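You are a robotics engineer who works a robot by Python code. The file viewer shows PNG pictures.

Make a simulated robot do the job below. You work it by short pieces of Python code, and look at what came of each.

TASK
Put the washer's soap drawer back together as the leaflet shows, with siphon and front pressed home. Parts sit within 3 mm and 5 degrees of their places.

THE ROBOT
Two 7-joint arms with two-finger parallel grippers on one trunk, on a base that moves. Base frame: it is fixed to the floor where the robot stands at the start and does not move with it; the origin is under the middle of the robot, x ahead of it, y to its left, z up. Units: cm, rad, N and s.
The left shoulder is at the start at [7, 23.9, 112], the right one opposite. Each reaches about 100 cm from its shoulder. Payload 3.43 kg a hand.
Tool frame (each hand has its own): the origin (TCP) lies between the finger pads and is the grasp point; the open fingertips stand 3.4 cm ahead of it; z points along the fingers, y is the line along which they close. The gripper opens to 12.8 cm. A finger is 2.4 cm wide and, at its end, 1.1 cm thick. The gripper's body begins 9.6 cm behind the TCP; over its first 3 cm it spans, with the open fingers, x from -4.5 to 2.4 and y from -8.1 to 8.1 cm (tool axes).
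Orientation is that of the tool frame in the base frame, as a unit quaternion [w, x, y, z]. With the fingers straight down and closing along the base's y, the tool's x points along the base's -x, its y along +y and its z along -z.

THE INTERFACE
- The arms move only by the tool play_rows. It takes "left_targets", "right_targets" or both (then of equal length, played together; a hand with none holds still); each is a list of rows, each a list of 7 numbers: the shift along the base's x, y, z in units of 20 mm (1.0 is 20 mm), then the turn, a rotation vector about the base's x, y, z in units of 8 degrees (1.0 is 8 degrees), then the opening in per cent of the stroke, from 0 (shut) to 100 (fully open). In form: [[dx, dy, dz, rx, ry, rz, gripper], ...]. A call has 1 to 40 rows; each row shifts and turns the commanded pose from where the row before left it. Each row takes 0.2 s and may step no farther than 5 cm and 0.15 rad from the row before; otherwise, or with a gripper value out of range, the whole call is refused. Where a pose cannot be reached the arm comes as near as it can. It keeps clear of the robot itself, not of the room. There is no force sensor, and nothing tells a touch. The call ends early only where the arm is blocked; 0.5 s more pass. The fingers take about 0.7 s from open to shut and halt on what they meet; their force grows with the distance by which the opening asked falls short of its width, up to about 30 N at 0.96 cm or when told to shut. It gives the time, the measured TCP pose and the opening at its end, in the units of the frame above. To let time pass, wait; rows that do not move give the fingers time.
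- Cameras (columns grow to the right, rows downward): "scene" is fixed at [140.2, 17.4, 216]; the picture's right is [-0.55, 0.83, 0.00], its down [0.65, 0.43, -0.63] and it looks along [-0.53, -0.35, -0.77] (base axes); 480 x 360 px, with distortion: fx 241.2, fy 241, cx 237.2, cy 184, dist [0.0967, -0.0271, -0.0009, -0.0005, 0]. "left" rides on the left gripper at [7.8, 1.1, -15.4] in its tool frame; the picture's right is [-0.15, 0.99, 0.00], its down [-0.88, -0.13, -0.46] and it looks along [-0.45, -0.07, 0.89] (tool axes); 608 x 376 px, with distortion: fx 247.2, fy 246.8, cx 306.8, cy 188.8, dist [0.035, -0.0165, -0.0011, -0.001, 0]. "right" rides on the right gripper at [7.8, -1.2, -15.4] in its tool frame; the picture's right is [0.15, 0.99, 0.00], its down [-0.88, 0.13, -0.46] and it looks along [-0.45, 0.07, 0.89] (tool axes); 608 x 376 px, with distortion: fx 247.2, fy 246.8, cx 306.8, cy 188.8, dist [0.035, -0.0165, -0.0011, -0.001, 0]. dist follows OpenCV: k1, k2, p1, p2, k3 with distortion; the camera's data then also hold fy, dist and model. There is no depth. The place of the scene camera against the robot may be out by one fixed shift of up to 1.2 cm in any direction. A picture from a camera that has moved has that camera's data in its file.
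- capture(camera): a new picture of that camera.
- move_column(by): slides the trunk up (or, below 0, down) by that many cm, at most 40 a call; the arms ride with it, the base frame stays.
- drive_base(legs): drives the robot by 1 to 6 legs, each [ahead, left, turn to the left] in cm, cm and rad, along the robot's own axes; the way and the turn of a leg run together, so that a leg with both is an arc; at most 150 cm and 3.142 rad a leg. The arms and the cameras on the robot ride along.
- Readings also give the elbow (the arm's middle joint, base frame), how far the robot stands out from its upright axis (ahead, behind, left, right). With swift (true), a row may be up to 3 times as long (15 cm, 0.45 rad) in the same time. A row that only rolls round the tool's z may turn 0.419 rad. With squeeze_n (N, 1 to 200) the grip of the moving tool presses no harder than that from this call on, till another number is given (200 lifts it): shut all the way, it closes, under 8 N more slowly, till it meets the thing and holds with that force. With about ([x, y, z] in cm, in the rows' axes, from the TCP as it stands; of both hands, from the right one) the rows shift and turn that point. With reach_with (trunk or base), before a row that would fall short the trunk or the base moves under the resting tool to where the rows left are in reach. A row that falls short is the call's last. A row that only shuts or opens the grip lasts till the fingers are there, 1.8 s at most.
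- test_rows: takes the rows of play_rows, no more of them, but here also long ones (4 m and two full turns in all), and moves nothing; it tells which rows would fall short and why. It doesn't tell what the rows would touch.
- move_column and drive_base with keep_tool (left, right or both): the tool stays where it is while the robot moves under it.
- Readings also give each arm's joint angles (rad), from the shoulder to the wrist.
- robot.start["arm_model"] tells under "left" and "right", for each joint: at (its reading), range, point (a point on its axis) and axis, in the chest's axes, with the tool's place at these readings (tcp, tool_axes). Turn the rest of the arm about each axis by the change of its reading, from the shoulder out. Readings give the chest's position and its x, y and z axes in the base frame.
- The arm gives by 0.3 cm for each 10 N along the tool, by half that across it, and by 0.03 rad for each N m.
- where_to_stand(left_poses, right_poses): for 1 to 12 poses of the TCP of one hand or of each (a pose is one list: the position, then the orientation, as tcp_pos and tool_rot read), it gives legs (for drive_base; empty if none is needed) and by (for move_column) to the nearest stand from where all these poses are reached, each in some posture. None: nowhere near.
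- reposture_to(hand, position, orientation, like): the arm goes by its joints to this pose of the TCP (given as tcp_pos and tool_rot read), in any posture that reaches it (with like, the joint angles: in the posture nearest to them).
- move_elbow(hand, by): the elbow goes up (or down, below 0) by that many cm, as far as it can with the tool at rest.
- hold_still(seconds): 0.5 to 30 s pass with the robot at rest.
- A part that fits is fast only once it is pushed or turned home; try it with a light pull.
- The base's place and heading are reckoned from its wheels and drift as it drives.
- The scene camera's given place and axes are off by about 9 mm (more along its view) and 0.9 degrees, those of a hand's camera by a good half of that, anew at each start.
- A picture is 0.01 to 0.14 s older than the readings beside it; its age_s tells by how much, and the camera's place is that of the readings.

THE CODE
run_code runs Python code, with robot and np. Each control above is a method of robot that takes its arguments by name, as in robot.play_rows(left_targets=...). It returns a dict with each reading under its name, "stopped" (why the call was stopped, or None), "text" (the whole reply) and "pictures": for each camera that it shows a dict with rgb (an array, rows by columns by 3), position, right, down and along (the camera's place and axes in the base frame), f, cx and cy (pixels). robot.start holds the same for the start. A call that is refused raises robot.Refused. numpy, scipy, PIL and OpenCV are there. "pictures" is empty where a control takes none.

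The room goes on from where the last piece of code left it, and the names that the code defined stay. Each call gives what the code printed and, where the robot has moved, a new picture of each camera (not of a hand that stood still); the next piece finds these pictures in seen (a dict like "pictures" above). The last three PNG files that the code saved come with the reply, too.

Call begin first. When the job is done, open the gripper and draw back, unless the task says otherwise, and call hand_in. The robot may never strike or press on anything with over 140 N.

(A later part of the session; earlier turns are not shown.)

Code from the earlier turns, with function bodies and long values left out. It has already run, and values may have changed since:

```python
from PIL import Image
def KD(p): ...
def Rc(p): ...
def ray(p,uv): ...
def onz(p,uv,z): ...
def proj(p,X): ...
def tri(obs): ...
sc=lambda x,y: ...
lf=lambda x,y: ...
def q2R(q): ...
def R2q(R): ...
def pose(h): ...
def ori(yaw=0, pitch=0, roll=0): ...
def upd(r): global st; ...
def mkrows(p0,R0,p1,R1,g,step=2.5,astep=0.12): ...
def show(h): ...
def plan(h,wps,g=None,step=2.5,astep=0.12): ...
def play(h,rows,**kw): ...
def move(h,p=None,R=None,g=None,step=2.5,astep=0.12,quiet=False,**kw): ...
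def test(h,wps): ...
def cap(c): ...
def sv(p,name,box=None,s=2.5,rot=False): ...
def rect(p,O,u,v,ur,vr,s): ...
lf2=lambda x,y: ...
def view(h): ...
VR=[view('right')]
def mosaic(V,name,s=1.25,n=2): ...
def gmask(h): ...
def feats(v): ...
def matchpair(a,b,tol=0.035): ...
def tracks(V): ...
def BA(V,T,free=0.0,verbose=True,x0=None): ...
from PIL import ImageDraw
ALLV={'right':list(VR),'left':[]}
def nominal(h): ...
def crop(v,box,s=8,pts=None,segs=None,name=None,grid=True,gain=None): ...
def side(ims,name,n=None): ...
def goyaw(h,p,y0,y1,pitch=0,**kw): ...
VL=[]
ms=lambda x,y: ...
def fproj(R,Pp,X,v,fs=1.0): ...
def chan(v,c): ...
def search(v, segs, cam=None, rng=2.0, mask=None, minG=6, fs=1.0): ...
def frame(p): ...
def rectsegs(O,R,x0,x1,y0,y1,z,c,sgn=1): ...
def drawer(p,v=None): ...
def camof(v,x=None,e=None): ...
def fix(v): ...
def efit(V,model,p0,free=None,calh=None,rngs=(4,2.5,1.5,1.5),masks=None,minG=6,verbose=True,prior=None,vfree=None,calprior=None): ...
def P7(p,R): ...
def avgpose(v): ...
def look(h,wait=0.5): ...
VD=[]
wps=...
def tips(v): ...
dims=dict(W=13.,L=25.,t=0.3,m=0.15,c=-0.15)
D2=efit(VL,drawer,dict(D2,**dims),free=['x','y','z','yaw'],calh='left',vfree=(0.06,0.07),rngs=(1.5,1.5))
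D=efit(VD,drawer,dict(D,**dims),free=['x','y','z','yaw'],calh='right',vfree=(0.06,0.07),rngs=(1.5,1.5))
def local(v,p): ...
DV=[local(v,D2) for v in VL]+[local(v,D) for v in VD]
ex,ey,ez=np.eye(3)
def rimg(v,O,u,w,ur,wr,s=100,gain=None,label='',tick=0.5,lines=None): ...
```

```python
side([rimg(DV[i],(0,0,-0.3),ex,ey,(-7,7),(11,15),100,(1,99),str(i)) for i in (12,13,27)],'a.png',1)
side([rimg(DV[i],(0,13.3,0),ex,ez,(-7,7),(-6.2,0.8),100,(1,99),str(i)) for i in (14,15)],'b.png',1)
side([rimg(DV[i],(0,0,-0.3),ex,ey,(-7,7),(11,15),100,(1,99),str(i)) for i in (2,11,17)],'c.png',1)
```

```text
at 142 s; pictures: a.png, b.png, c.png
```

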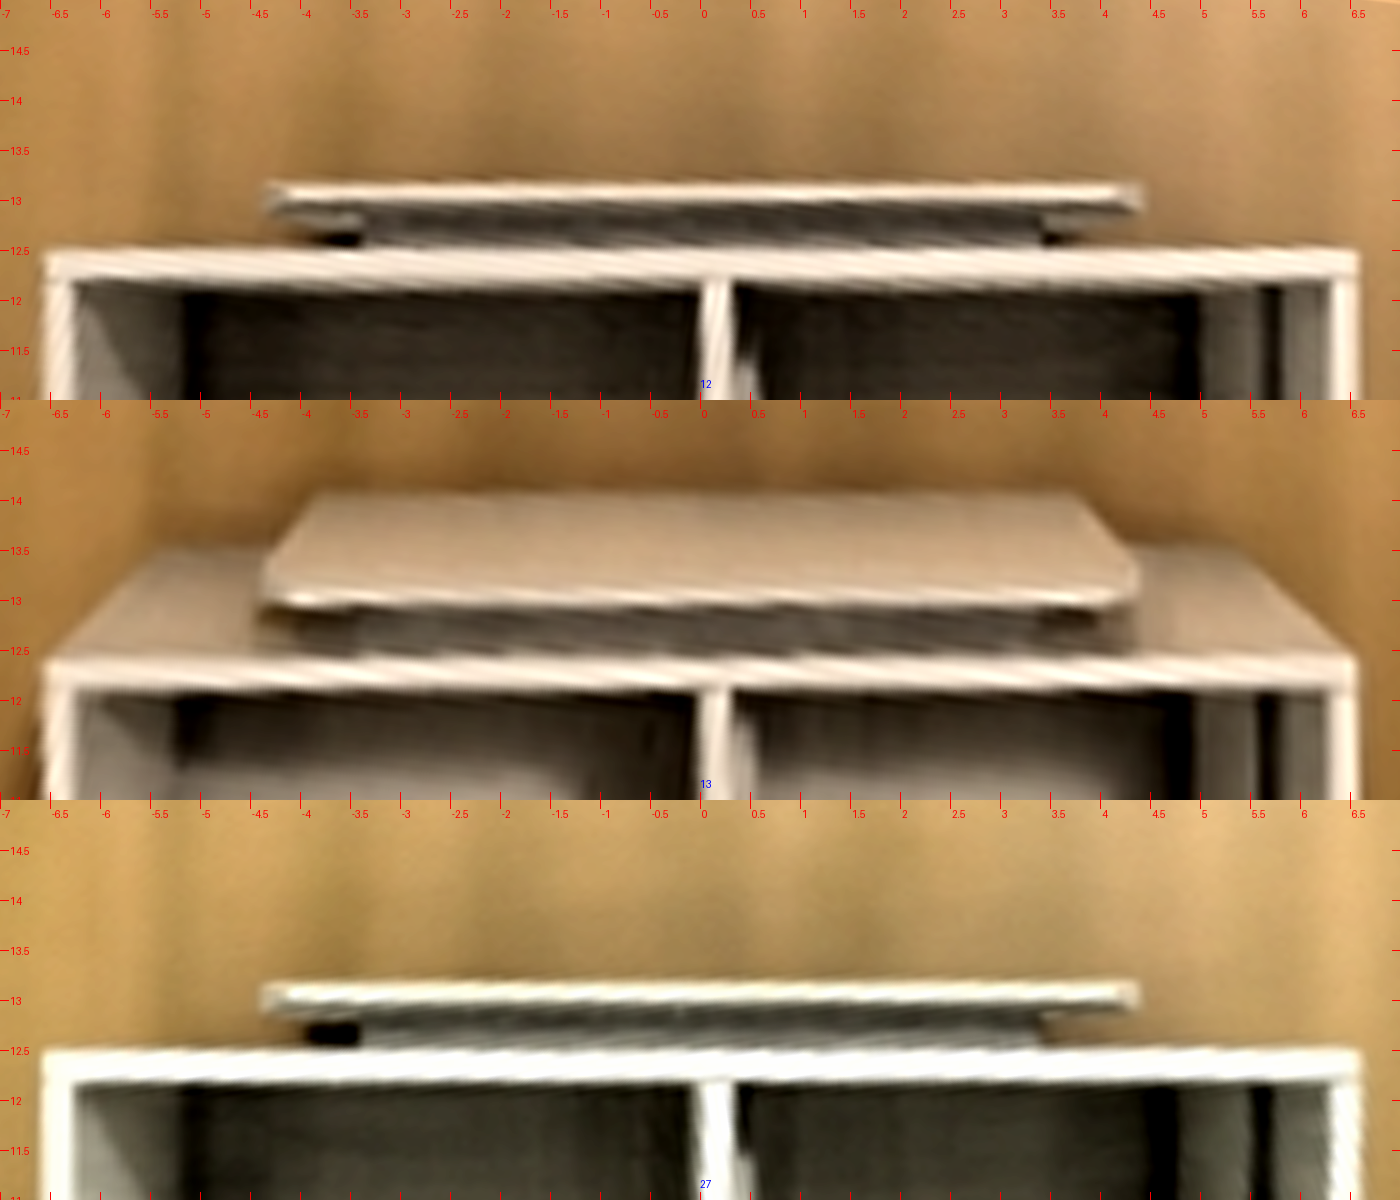

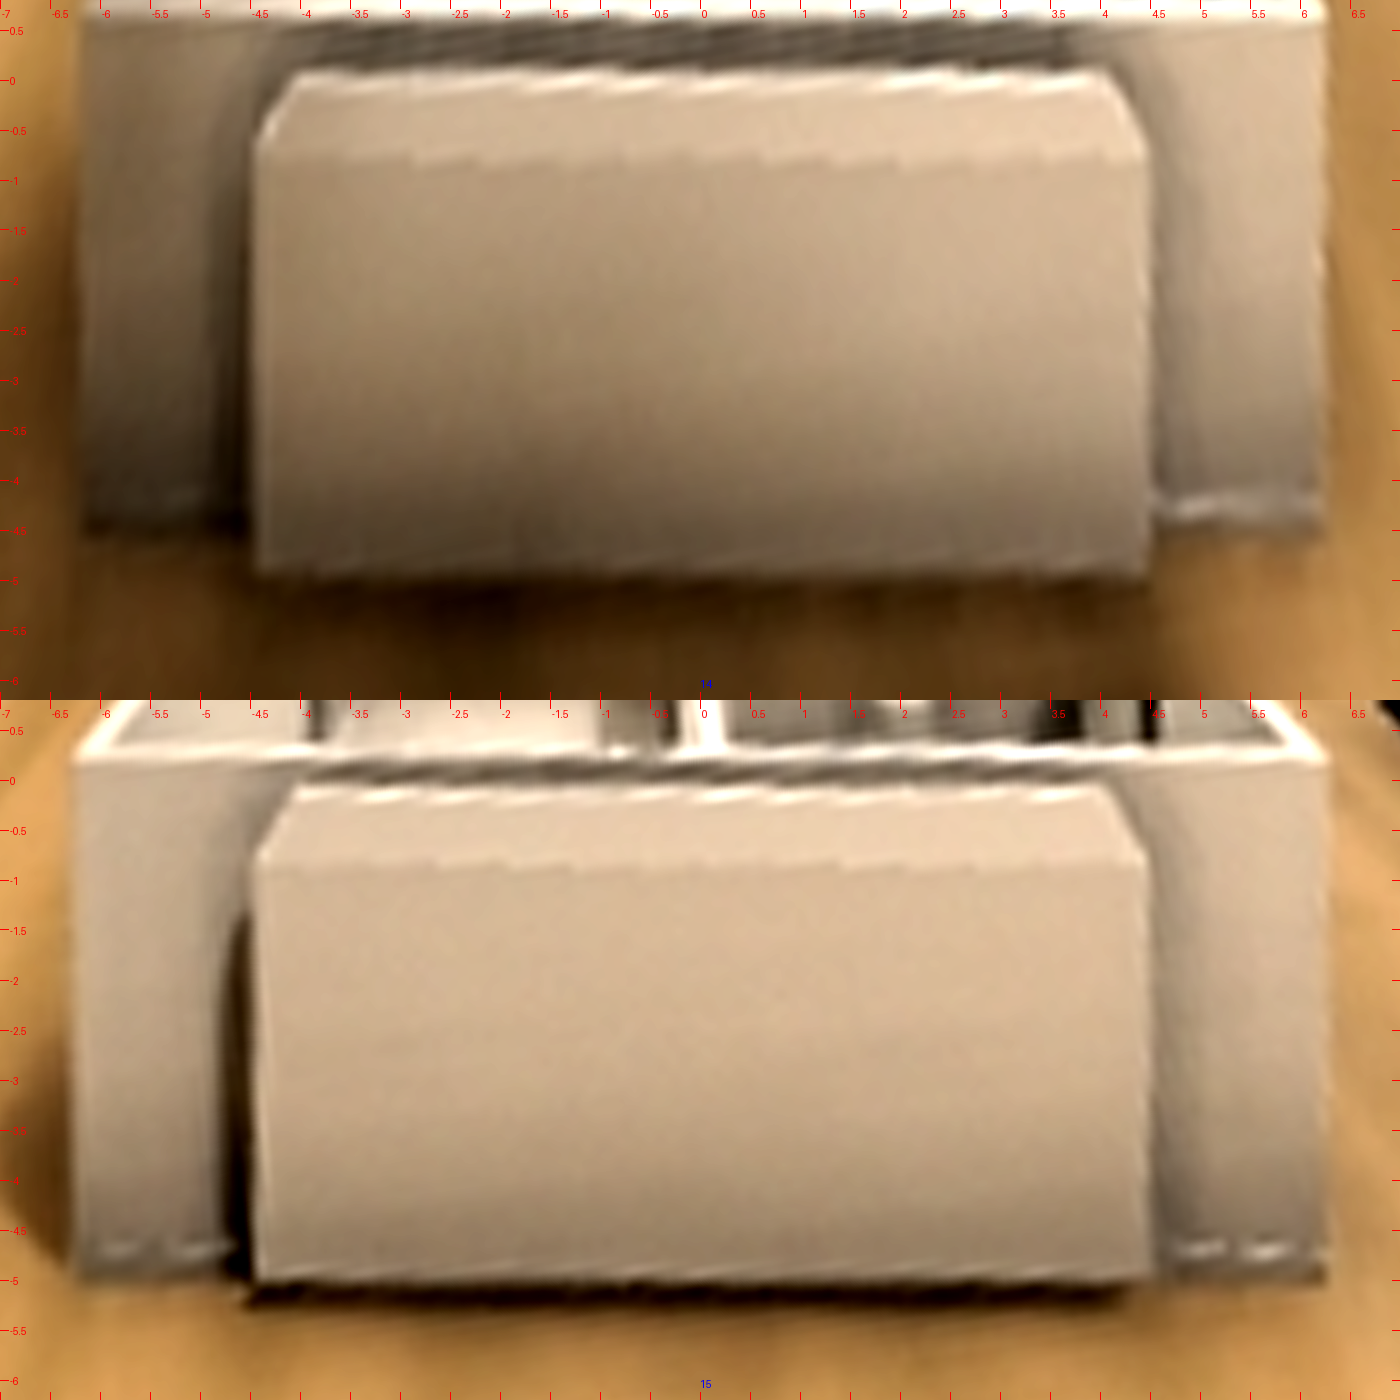

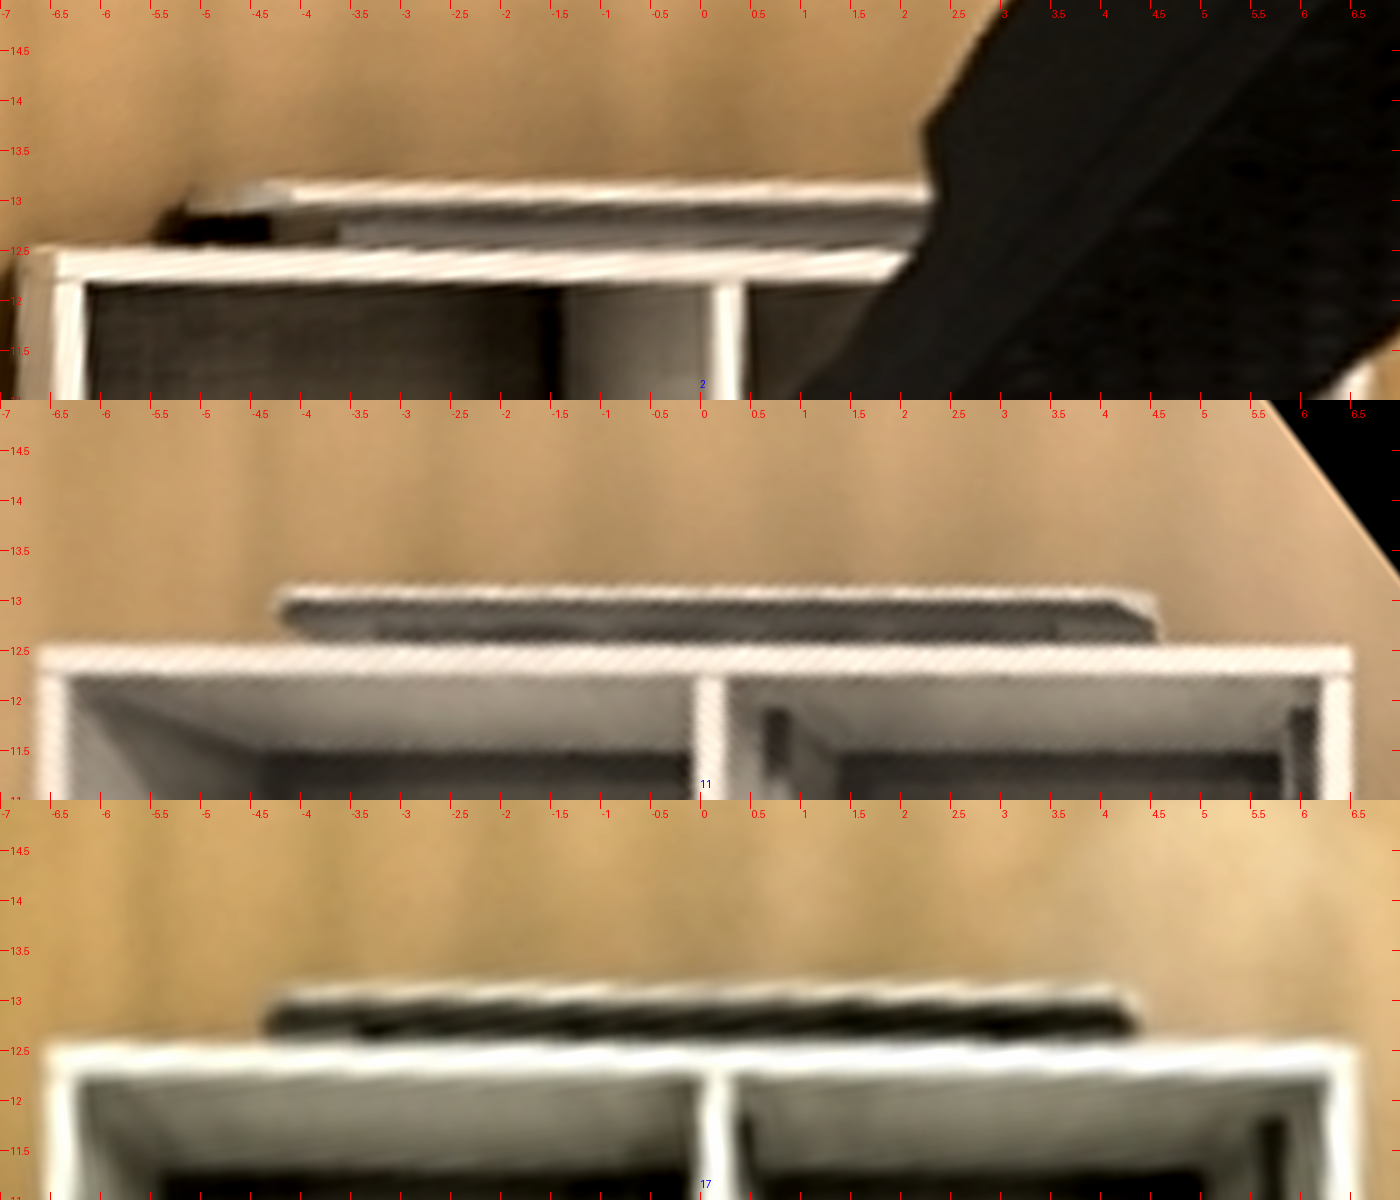

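```python
move('right',(64,30,114),ori(-176,0,0))
move('right',(88,-18,114),ori(-174,0,0))
VT=[]
wps=[((86,-16,97),ori(-174,0,0)),((87,-27,94),ori(-174,0,0)),((86,-39,94),ori(-174,0,0)),((88,-38,94),ori(-264,0,0)),((89,-27,94),ori(-264,0,0)),((88,-18,97),ori(-264,0,0))]
test('right',wps)
for w in wps:
    r=move('right',*w)
    if r['stopped']: break
    VT.append(look('right'))
mosaic(VT,'a.png')
```

```text
right pos [ 63.71  29.99 113.68] z [-0.002, 0.004, -1.0] y [0.07, -0.998, -0.004] gap 12.78 q [1.712, 0.279, -1.431, 1.794, -1.398, 1.707, 1.778] elb [69.55, -3.36, 131.85]
right pos [ 88.13 -17.88 114.  ] z [0.004, 0.0, -1.0] y [0.11, -0.994, 0.0] gap 12.78 q [1.695, 1.086, -1.428, 1.429, -1.553, 1.822, 0.555] elb [59.93, -35.24, 128.84]
every row is in reach
right pos [ 85.96 -16.03  96.96] z [-0.004, 0.004, -1.0] y [0.1, -0.995, -0.004] gap 12.78 q [1.407, 1.126, -1.482, 1.562, -1.639, 1.508, 0.649] elb [58.74, -36.91, 122.98]
right pos [ 87.23 -26.8   93.94] z [0.002, -0.004, -1.0] y [0.106, -0.994, 0.004] gap 12.78 q [1.337, 1.218, -1.47, 1.391, -1.634, 1.438, 0.38] elb [55.51, -39.61, 122.34]
right pos [ 85.95 -39.01  94.06] z [0.002, -0.002, -1.0] y [0.108, -0.994, 0.002] gap 12.78 q [1.295, 1.326, -1.44, 1.218, -1.588, 1.415, 0.096] elb [52.29, -42.42, 122.97]
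right pos [ 88.16 -38.12  94.06] z [0.001, 0.001, -1.0] y [-0.995, -0.103, -0.001] gap 12.78 q [1.33, 1.269, -1.463, 1.141, -1.585, 1.428, 1.649] elb [54.58, -41.23, 122.49]
right pos [ 89.07 -26.92  93.94] z [0.001, -0.001, -1.0] y [-0.995, -0.105, -0.001] gap 12.78 q [1.339, 1.178, -1.466, 1.307, -1.63, 1.438, 1.906] elb [57.27, -38.66, 122.07]
right pos [ 87.98 -18.18  96.98] z [0.001, -0.001, -1.0] y [-0.995, -0.105, -0.001] gap 12.78 q [1.381, 1.115, -1.442, 1.47, -1.653, 1.517, 2.129] elb [59.03, -36.53, 122.85]
at 164 s; pictures: scene, right, a.png
```

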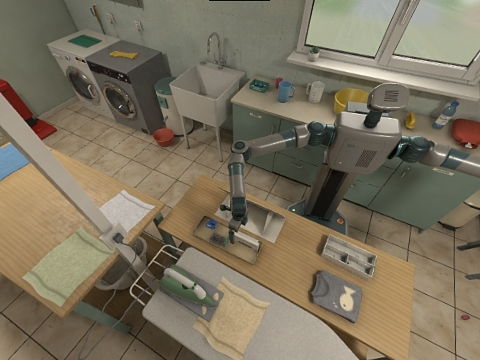

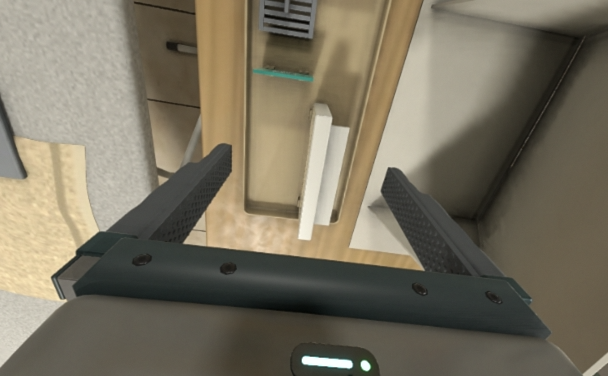

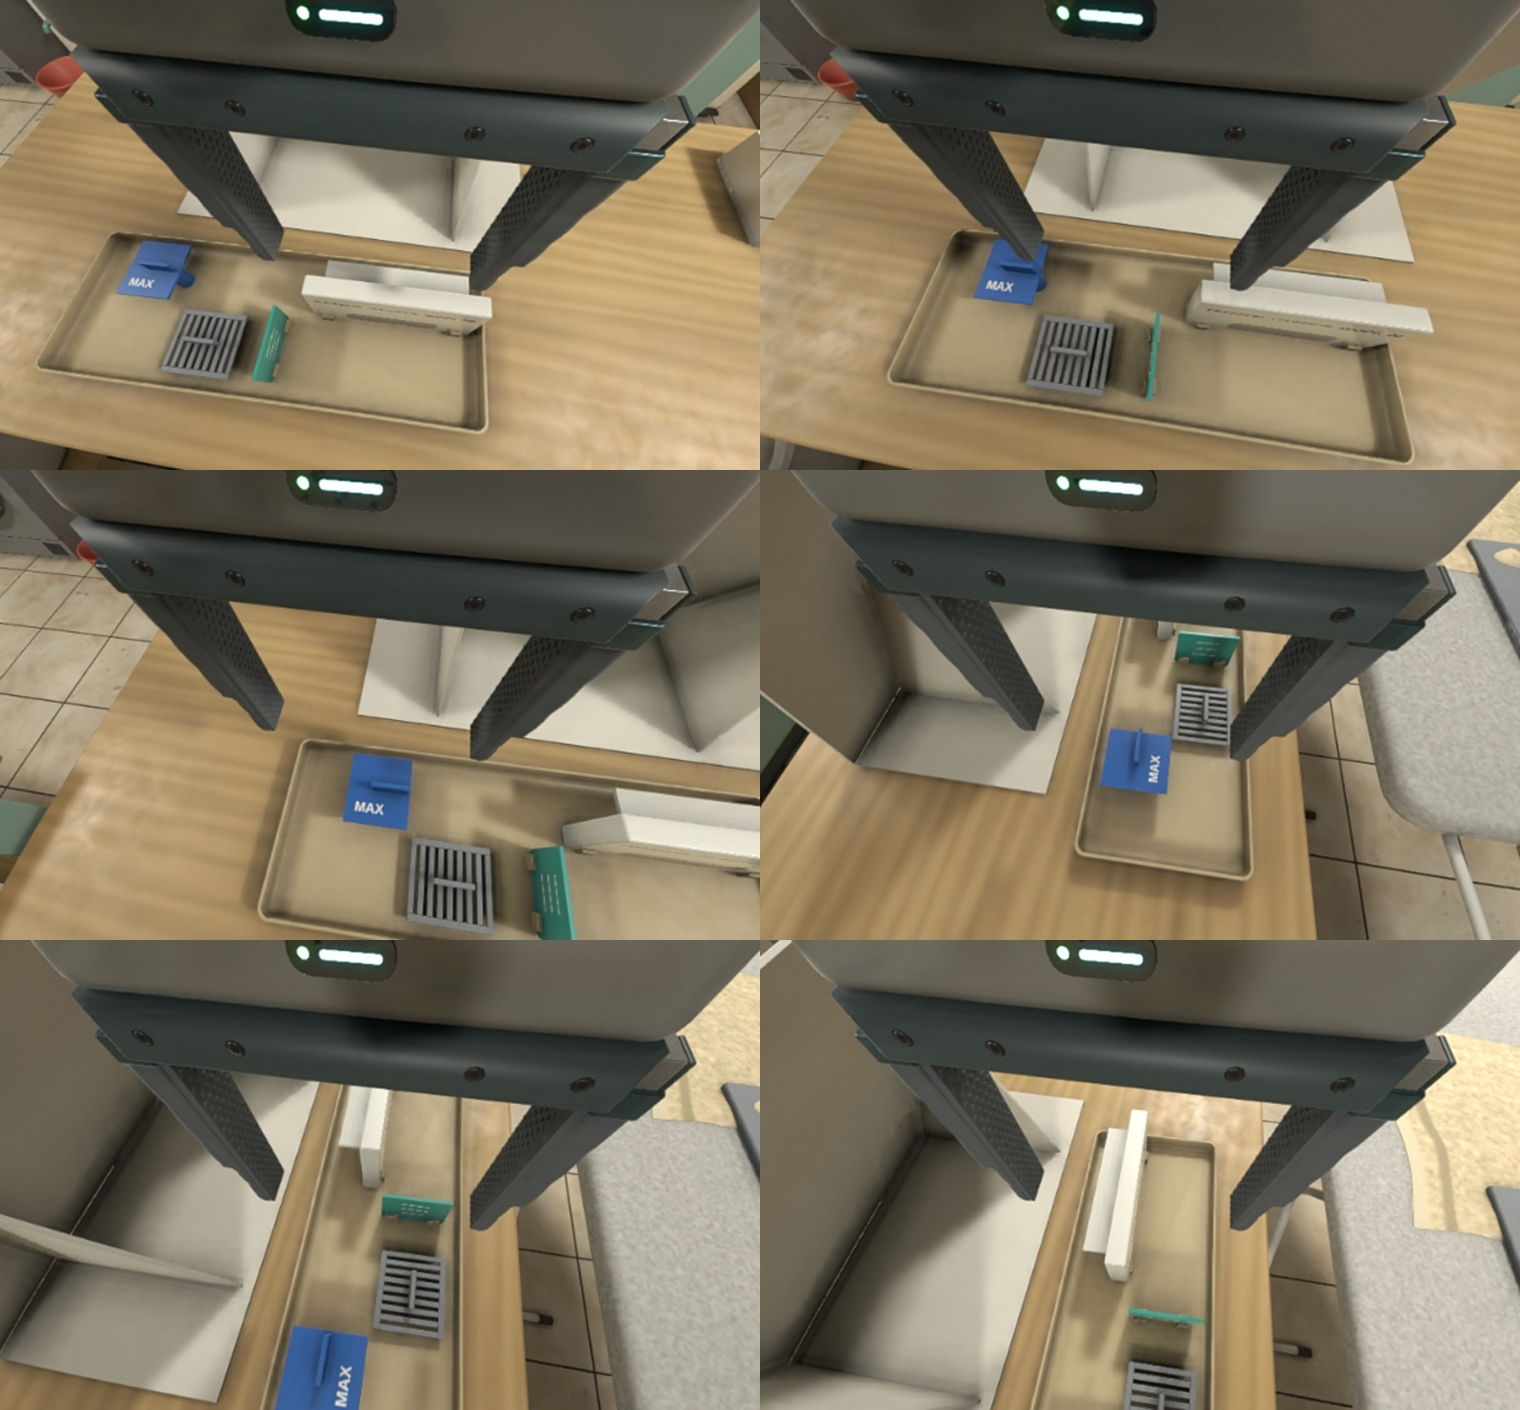

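```python
move('right',(88,-18,101),ori(-174,0,0))
wps=[((88,-18,97),ori(-84,0,0)),((88,-27,94),ori(-84,0,0)),((87,-38,94),ori(-84,0,0))]
for w in wps:
    r=move('right',*w)
    if r['stopped']: break
    VT.append(look('right'))
mosaic(VT[6:],'a.png')
def T3(name,*o):
    X,e=tri([(VT[i],ms(x,y)) for i,x,y in o]); print(name,X,e); return X
T3('siph --',(2,354,754),(3,1101,789)); T3('siph +-',(2,343,822),(3,1167,794)); T3('siph ++',(2,408,829),(3,1171,733),(4,367,1334)); T3('siph -+',(2,412,760),(3,1109,729),(4,293,1327))
T3('gr +-',(1,1027,388),(4,441,1338),(2,407,923)); T3('gr ++',(1,1105,394),(4,446,1255),(2,492,933)); T3('gr -+',(1,1114,322),(4,382,1250),(2,492,846))
T3('div -',(0,273,307),(4,384,1194),(5,1129,1310)); T3('div +',(0,253,379),(4,452,1200),(5,1203,1320))
T3('front +-',(0,302,292),(1,1202,302),(5,1124,1277)); T3('front --',(0,305,277),(1,1202,282),(5,1105,1274)); T3('front ++',(0,490,318),(1,1433,333),(5,1147,1111)); T3('lip --',(0,328,261),(1,1215,264),(5,1084,1250))
```

```text
right pos [ 87.89 -17.8  101.07] z [0.002, -0.002, -1.0] y [0.104, -0.995, 0.002] gap 12.78 q [1.47, 1.117, -1.466, 1.485, -1.621, 1.578, 0.576] elb [59.35, -36.49, 124.33]
right pos [ 88.14 -17.96  96.95] z [-0.001, -0.001, -1.0] y [0.995, 0.105, -0.001] gap 12.78 q [1.398, 1.108, -1.48, 1.461, -1.644, 1.496, -1.009] elb [59.39, -36.23, 123.32]
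right pos [ 87.77 -27.09  93.78] z [0.001, 0.004, -1.0] y [0.994, 0.11, 0.002] gap 12.78 q [1.335, 1.208, -1.468, 1.363, -1.627, 1.431, -1.215] elb [56.36, -39.42, 122.01]
right pos [ 87.24 -37.97  94.25] z [-0.006, 0.005, -1.0] y [0.995, 0.103, -0.005] gap 12.78 q [1.311, 1.286, -1.438, 1.178, -1.587, 1.435, -1.473] elb [53.41, -41.51, 122.82]
siph -- [ 85.71 -40.99  82.81] [0.13 0.13]
siph +- [ 91.41 -40.11  83.28] [0. 0.]
siph ++ [ 90.69 -35.    84.15] [0.01 0.07 0.07]
siph -+ [ 85.13 -35.86  83.75] [0.11 0.08 0.13]
gr +- [ 96.78 -33.61  80.64] [0.02 0.15 0.14]
gr ++ [ 95.78 -27.13  81.18] [0.21 0.25 0.17]
gr -+ [ 90.03 -28.01  81.68] [0.11 0.27 0.17]
div - [ 89.29 -24.36  85.37] [0.03 0.1  0.08]
div + [ 95.06 -23.56  85.62] [0.09 0.06 0.07]
front +- [ 88.03 -21.81  87.37] [0.23 0.43 0.58]
front -- [ 86.58 -22.02  87.37] [0.11 0.42 0.51]
front ++ [86.31 -6.4  88.17] [0.01 0.03 0.03]
lip -- [ 84.23 -20.79  86.24] [0.04 0.1  0.12]
at 175 s; pictures: scene, right, a.png
```

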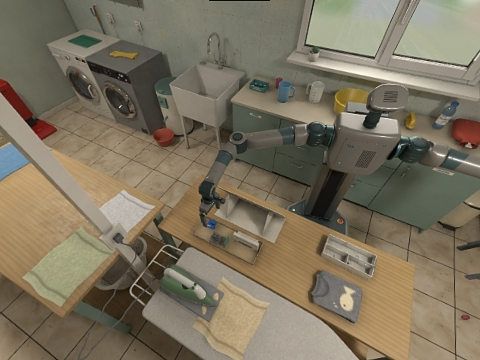

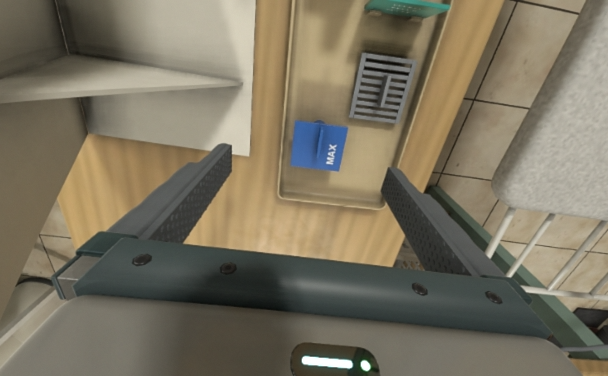

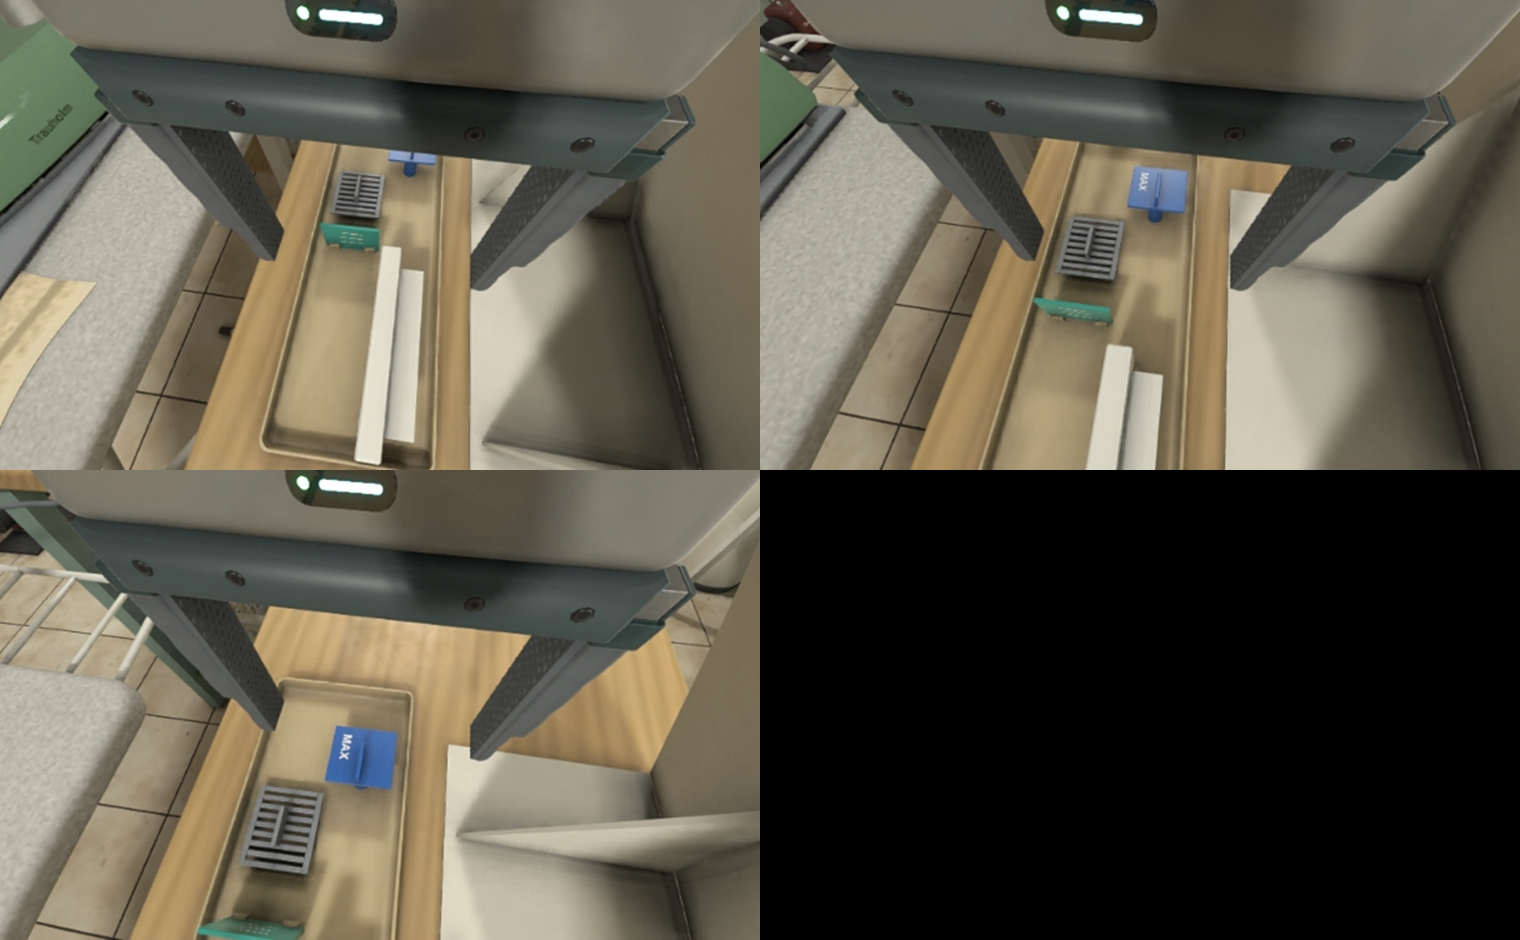

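```python
_search=search
def search(v,segs,cam=None,rng=2.0,mask=None,minG=6,fs=1.0):
    idx=[k for k,s in enumerate(segs) if s[3] is not None]
    o=_search(v,[segs[k] for k in idx],cam,rng,mask,minG,fs)
    if len(o): o[:,0]=np.array(idx)[o[:,0].astype(int)]
    return o
def boxsil(O,R,lo,hi,v,c,skip=()):
    # silhouette edges of a box; edge key (axis,side a,side b)
    cl=R.T@(v['position']-O); b=np.array([lo,hi],float); s=[]; ctr=b.mean(0)
    vis=lambda ax,sd:(cl[ax]>b[1,ax]) if sd else (cl[ax]<b[0,ax])
    for ax in range(3):
        a1,a2=[k for k in range(3) if k!=ax]
        for s1 in(0,1):
            for s2 in(0,1):
                A=np.zeros(3);A[a1]=b[s1,a1];A[a2]=b[s2,a2];B=A.copy();A[ax]=b[0,ax];B[ax]=b[1,ax]
                inw=ctr-(A+B)/2; inw/=np.linalg.norm(inw)
                on=(vis(a1,s1)!=vis(a2,s2)) and (ax,s1,s2) not in skip
                s.append((O+R@A,O+R@B,R@inw,c if on else None))
    return s
def sub(p,pre): return {k[len(pre):]:a for k,a in p.items() if k.startswith(pre)}
BOT=[(0,0,0),(0,1,0),(1,0,0),(1,1,0)]
def siphon(p,v):
    O,R=frame(p); return boxsil(O,R,(-p['W']/2,-p['L']/2,-p['t']),(p['W']/2,p['L']/2,0),v,'B')
def grille(p,v):
    O,R=frame(p); return boxsil(O,R,(-p['W']/2,-p['L']/2,-p['t']),(p['W']/2,p['L']/2,0),v,'B')
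def divider(p,v,skip=BOT):
    O,R=frame(p); return boxsil(O,R,(-p['W']/2,-p['t']/2,-p['H']),(p['W']/2,p['t']/2,0),v,'G',skip)
def front(p,v,skip=BOT):
    # local: x along width, y outward (face at +t/2), lip toward -y
    O,R=frame(p); cl=R.T@(v['position']-O)
    s=boxsil(O,R,(-p['W']/2,-p['t']/2,-p['H']),(p['W']/2,p['t']/2,0),v,'W',list(skip)+[(0,0,1),(0,0,0)]+([(0,1,1)] if False else []))
    s+=boxsil(O,R,(-p['Wl']/2,-p['t']/2-p['l'],-p['dl']-p['tl']),(p['Wl']/2,-p['t']/2,-p['dl']),v,'W',[(0,1,0),(0,1,1),(2,0,1),(2,1,1)])
    return s
MODELS=dict(s_=siphon,g_=grille,d_=divider,f_=front)
def tray(p,v): return [s for k,m in MODELS.items() for s in m(sub(p,k),v)]
def pre(k,**d): return {k+a:b for a,b in d.items()}
TP0={**pre('s_',x=88.2,y=-38,z=83.5,yaw=7,rx=8,ry=0,W=5.7,L=5.2,t=0.25),**pre('g_',x=93.3,y=-30.8,z=81.3,yaw=8,rx=0,ry=0,W=5.7,L=6.4,t=0.4),
     **pre('d_',x=92.2,y=-23.95,z=85.5,yaw=8,rx=0,ry=0,W=6,t=0.3,H=5),**pre('f_',x=86.4,y=-14.2,z=87.7,yaw=-84,rx=0,ry=0,W=15.6,t=1.6,H=7.4,Wl=13,l=2.1,dl=1.4,tl=0.3)}
def ov(v,segs,s=5,pad=12,gain=None):
    sg=[(a[0],a[1]) for a in segs if a[3] is not None]; u=proj(v,np.array([k for a in sg for k in a]))
    lo=np.clip(u.min(0)-pad,0,(607,375)); hi=np.clip(u.max(0)+pad,1,(608,376)); hi=np.maximum(hi,lo+2)
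    return crop(v,(*lo,*hi),s,segs=sg,gain=gain)
side([ov(VT[i],tray(TP0,VT[i]),2.6) for i in (0,1,4,7)],'a.png',2)
```

```text
at 175 s; pictures: none, as the robot has not moved
```

View /workdir/runs/start0/a.png

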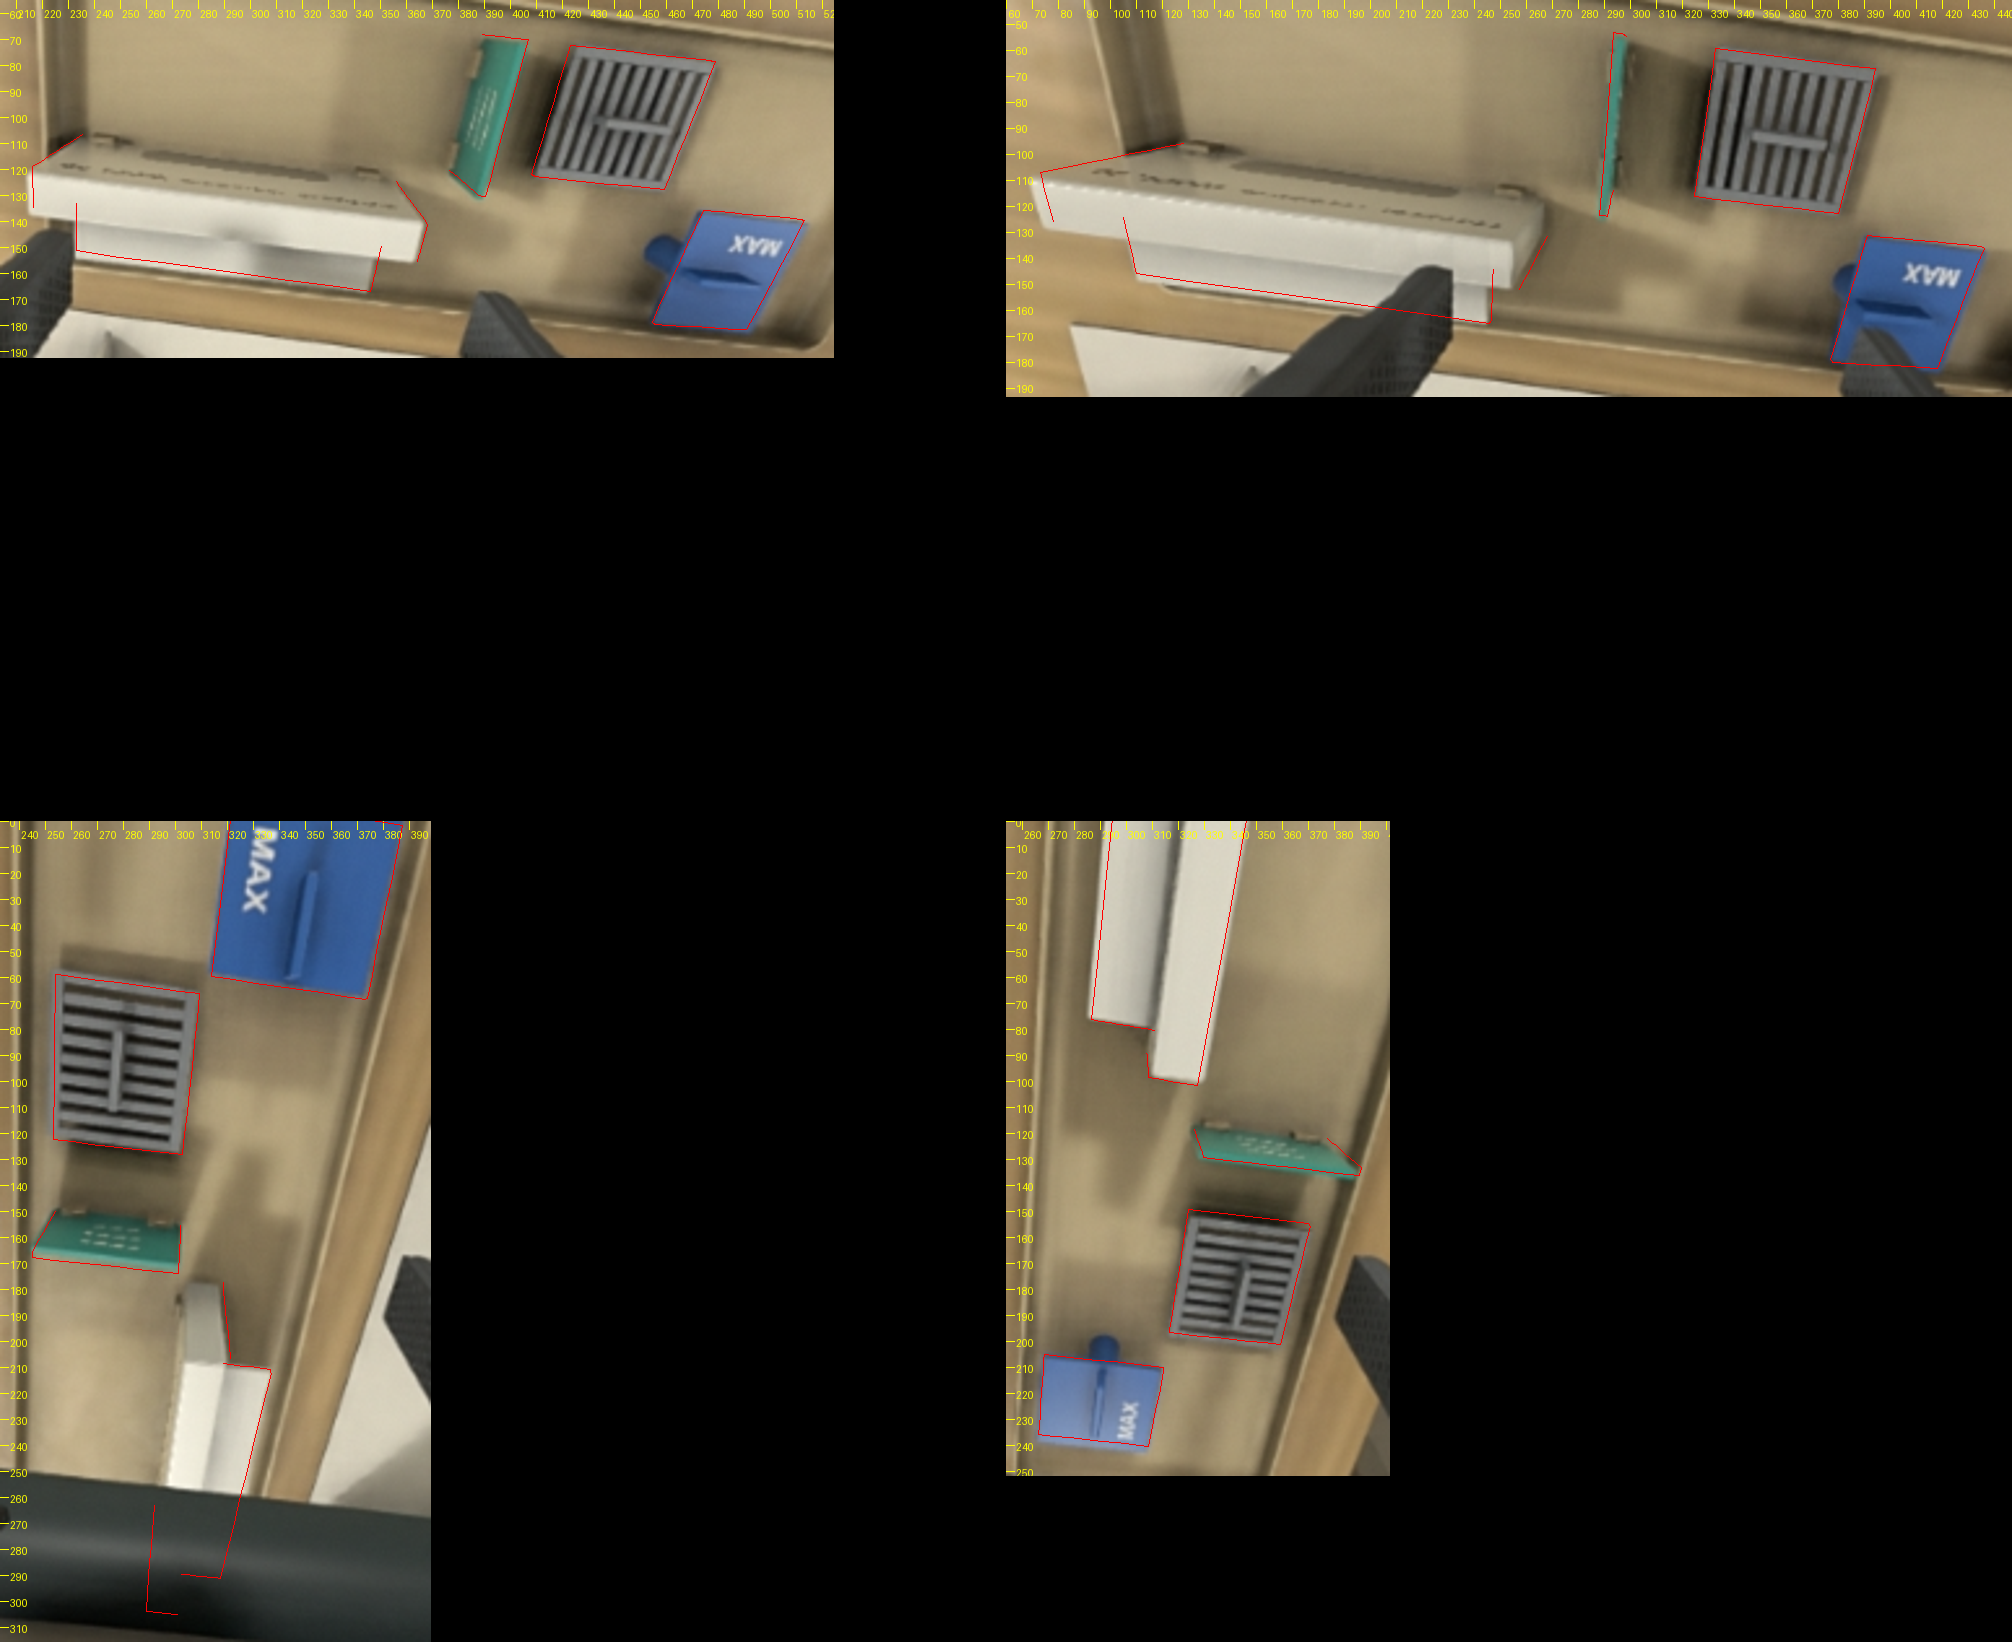

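```python
def front(p,v):
    O,R=frame(p); cl=R.T@(v['position']-O); W,t=p['W']/2,p['t']/2
    s=rectsegs(O,R,-W,W,-t,t,0,'W'); s[0]=(*s[0][:3],None)
    l=rectsegs(O,R,-p['Wl']/2,p['Wl']/2,-t-p['l'],-t,-p['dl'],'W'); s+=[l[0],l[2],l[3]]
    b=boxsil(O,R,(-W,-t,-p['H']),(W,t,0),v,'W'); s+=b[8:]
    s+=[(O+R@[sg*W,-t,0],O+R@[sg*(W-1.2),-t,0],R[:,1],'W') for sg in(-1,1)]
    return s
MODELS['f_']=front
TP0['s_rx']=3
fr=[k for k in TP0 if k not in('d_H','f_H','f_tl','g_t')]
pr={k:(TP0[k],3) for k in TP0 if k[2:] in('rx','ry')}; pr['s_t']=(0.25,0.05); pr['d_t']=(0.3,0.05)
TPa=efit(VT,tray,TP0,free=[k for k in fr if k[2:] in('x','y','z','yaw')],rngs=(4,3),minG=4,verbose=False)
TPa=efit(VT,tray,TPa,free=fr,vfree=(0.06,0.07),prior=pr,rngs=(3,2,1.5,1.5),minG=4)
side([ov(VT[i],tray(TPa,VT[i]),2.) for i in (0,1,4,7)],'a.png',2)
```

```text
s_x=88.190(0.024) s_y=-37.985(0.032) s_z=83.671(0.066) s_yaw=7.016(0.118) s_rx=1.442(0.374) s_ry=0.044(0.347) s_W=5.677(0.016) s_L=5.188(0.018) s_t=0.219(0.036) g_x=93.356(0.025) g_y=-30.863(0.026) g_z=81.532(0.067) g_yaw=6.973(0.091) g_rx=0.377(0.320) g_ry=0.493(0.375) g_W=5.807(0.014) g_L=6.415(0.017) d_x=92.133(0.027) d_y=-24.027(0.024) d_z=85.416(0.060) d_yaw=6.958(0.134) d_rx=0.295(0.305) d_ry=0.143(0.284) d_W=6.028(0.022) d_t=0.306(0.017) f_x=86.387(0.025) f_y=-14.070(0.034) f_z=88.076(0.055) f_yaw=-82.915(0.050) f_rx=-0.006(0.123) f_ry=0.011(0.147) f_W=15.468(0.038) f_t=1.676(0.009) f_Wl=12.975(0.033) f_l=2.272(0.010) f_dl=1.846(0.021)
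 n [245, 241, 272, 121, 206, 160, 180, 176, 138] mad [0.08, 0.1, 0.08, 0.1, 0.09, 0.1, 0.1, 0.09, 0.11]
at 175 s; pictures: a.png
```

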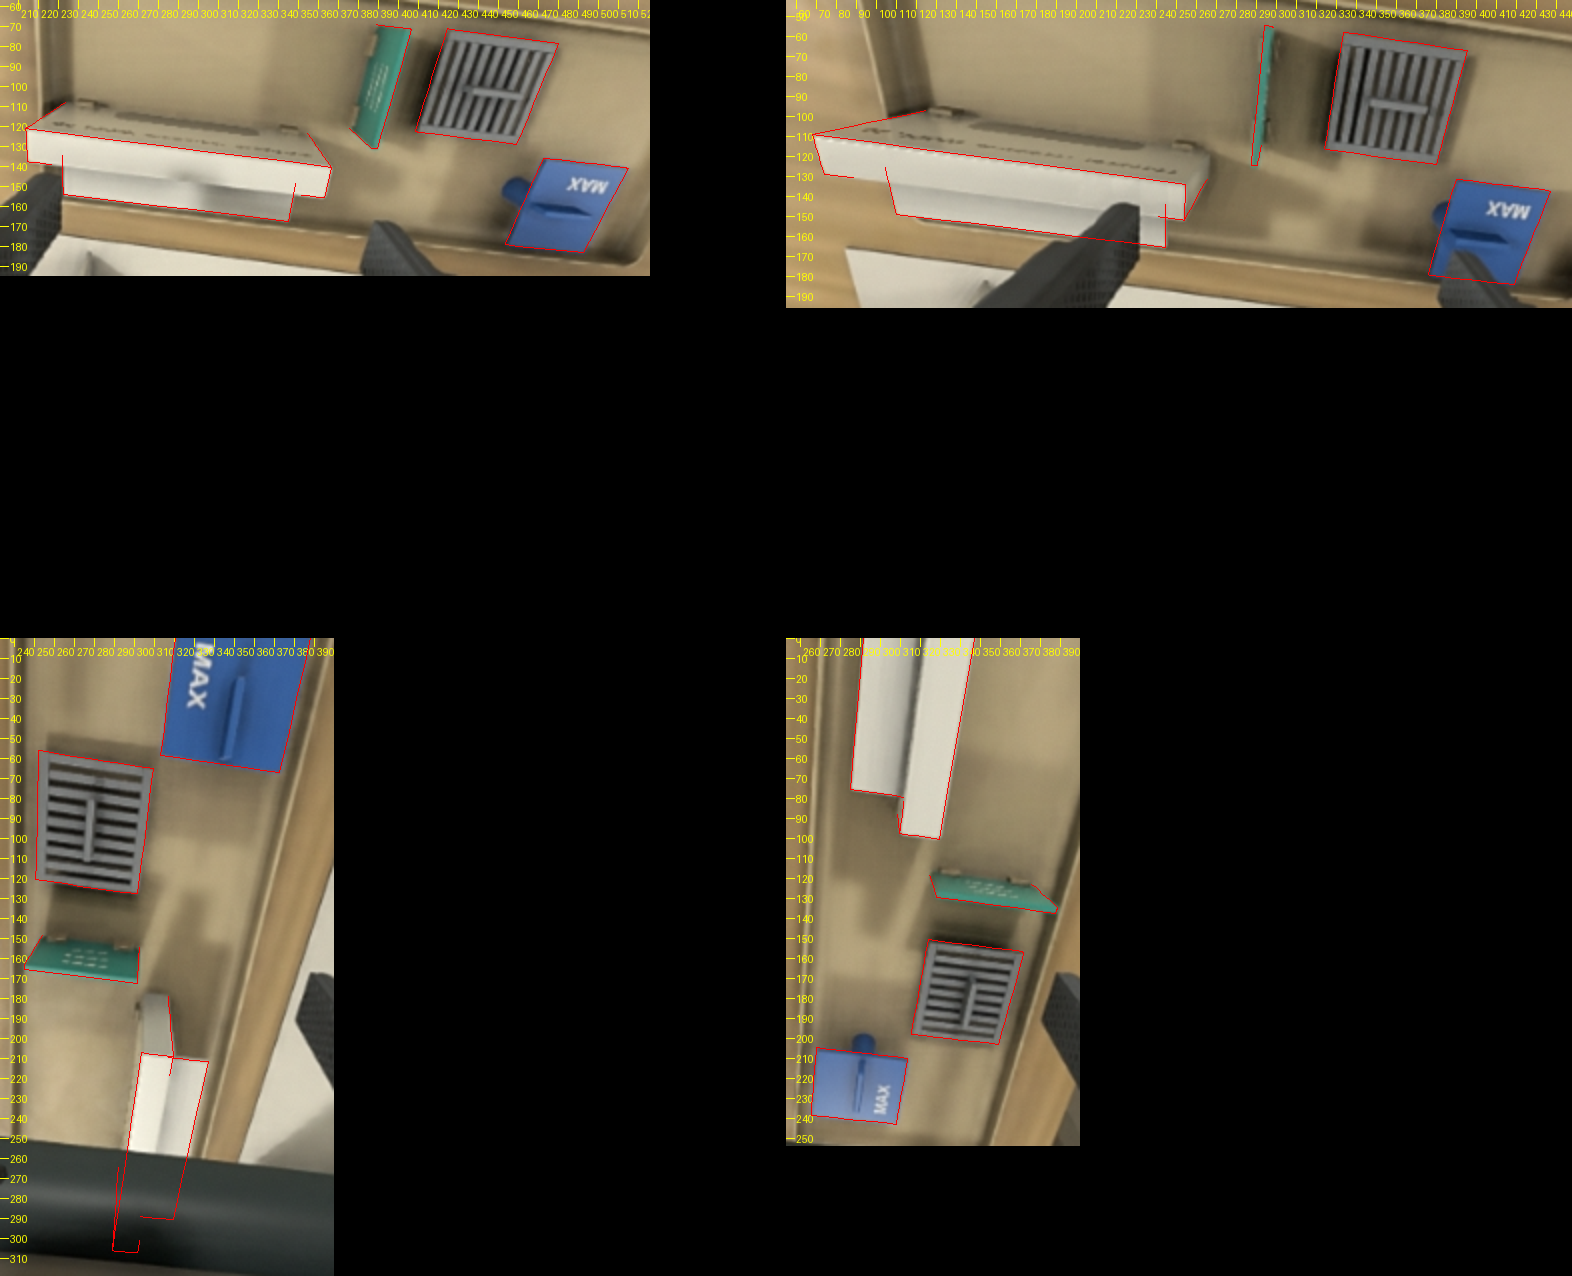

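```python
PD,PS,PG,PF=[sub(TPa,k) for k in('d_','s_','g_','f_')]
for q in(PD,PG,PF): q['rx']=q['ry']=0
lv_=lambda i,p:local(VT[i],p)
side([rimg(lv_(i,PD),(0,sg*0.15,0),ex,ez,(-4,4),(-6,1),80,None,str(i)) for i,sg in ((3,-1),(4,-1),(6,1),(0,1))],'a.png',2)
side([rimg(lv_(i,PS),(0.2,0,0),ey,ez,(-3.5,3.5),(-4,3),70,(1,99),str(i)) for i in (0,1,2)]+[rimg(lv_(i,PS),(0,2.0,0),ex,ez,(-3.5,3.5),(-4,3),70,(1,99),str(i)) for i in (6,7,8)],'b.png',3)
side([rimg(lv_(i,PG),(0,0,1.2),ex,ey,(-3.5,3.5),(-3.5,3.5),70,(1,99),str(i)) for i in (1,2,3,4,7,8)],'c.png',3)
```

```text
at 175 s; pictures: a.png, b.png, c.png
```

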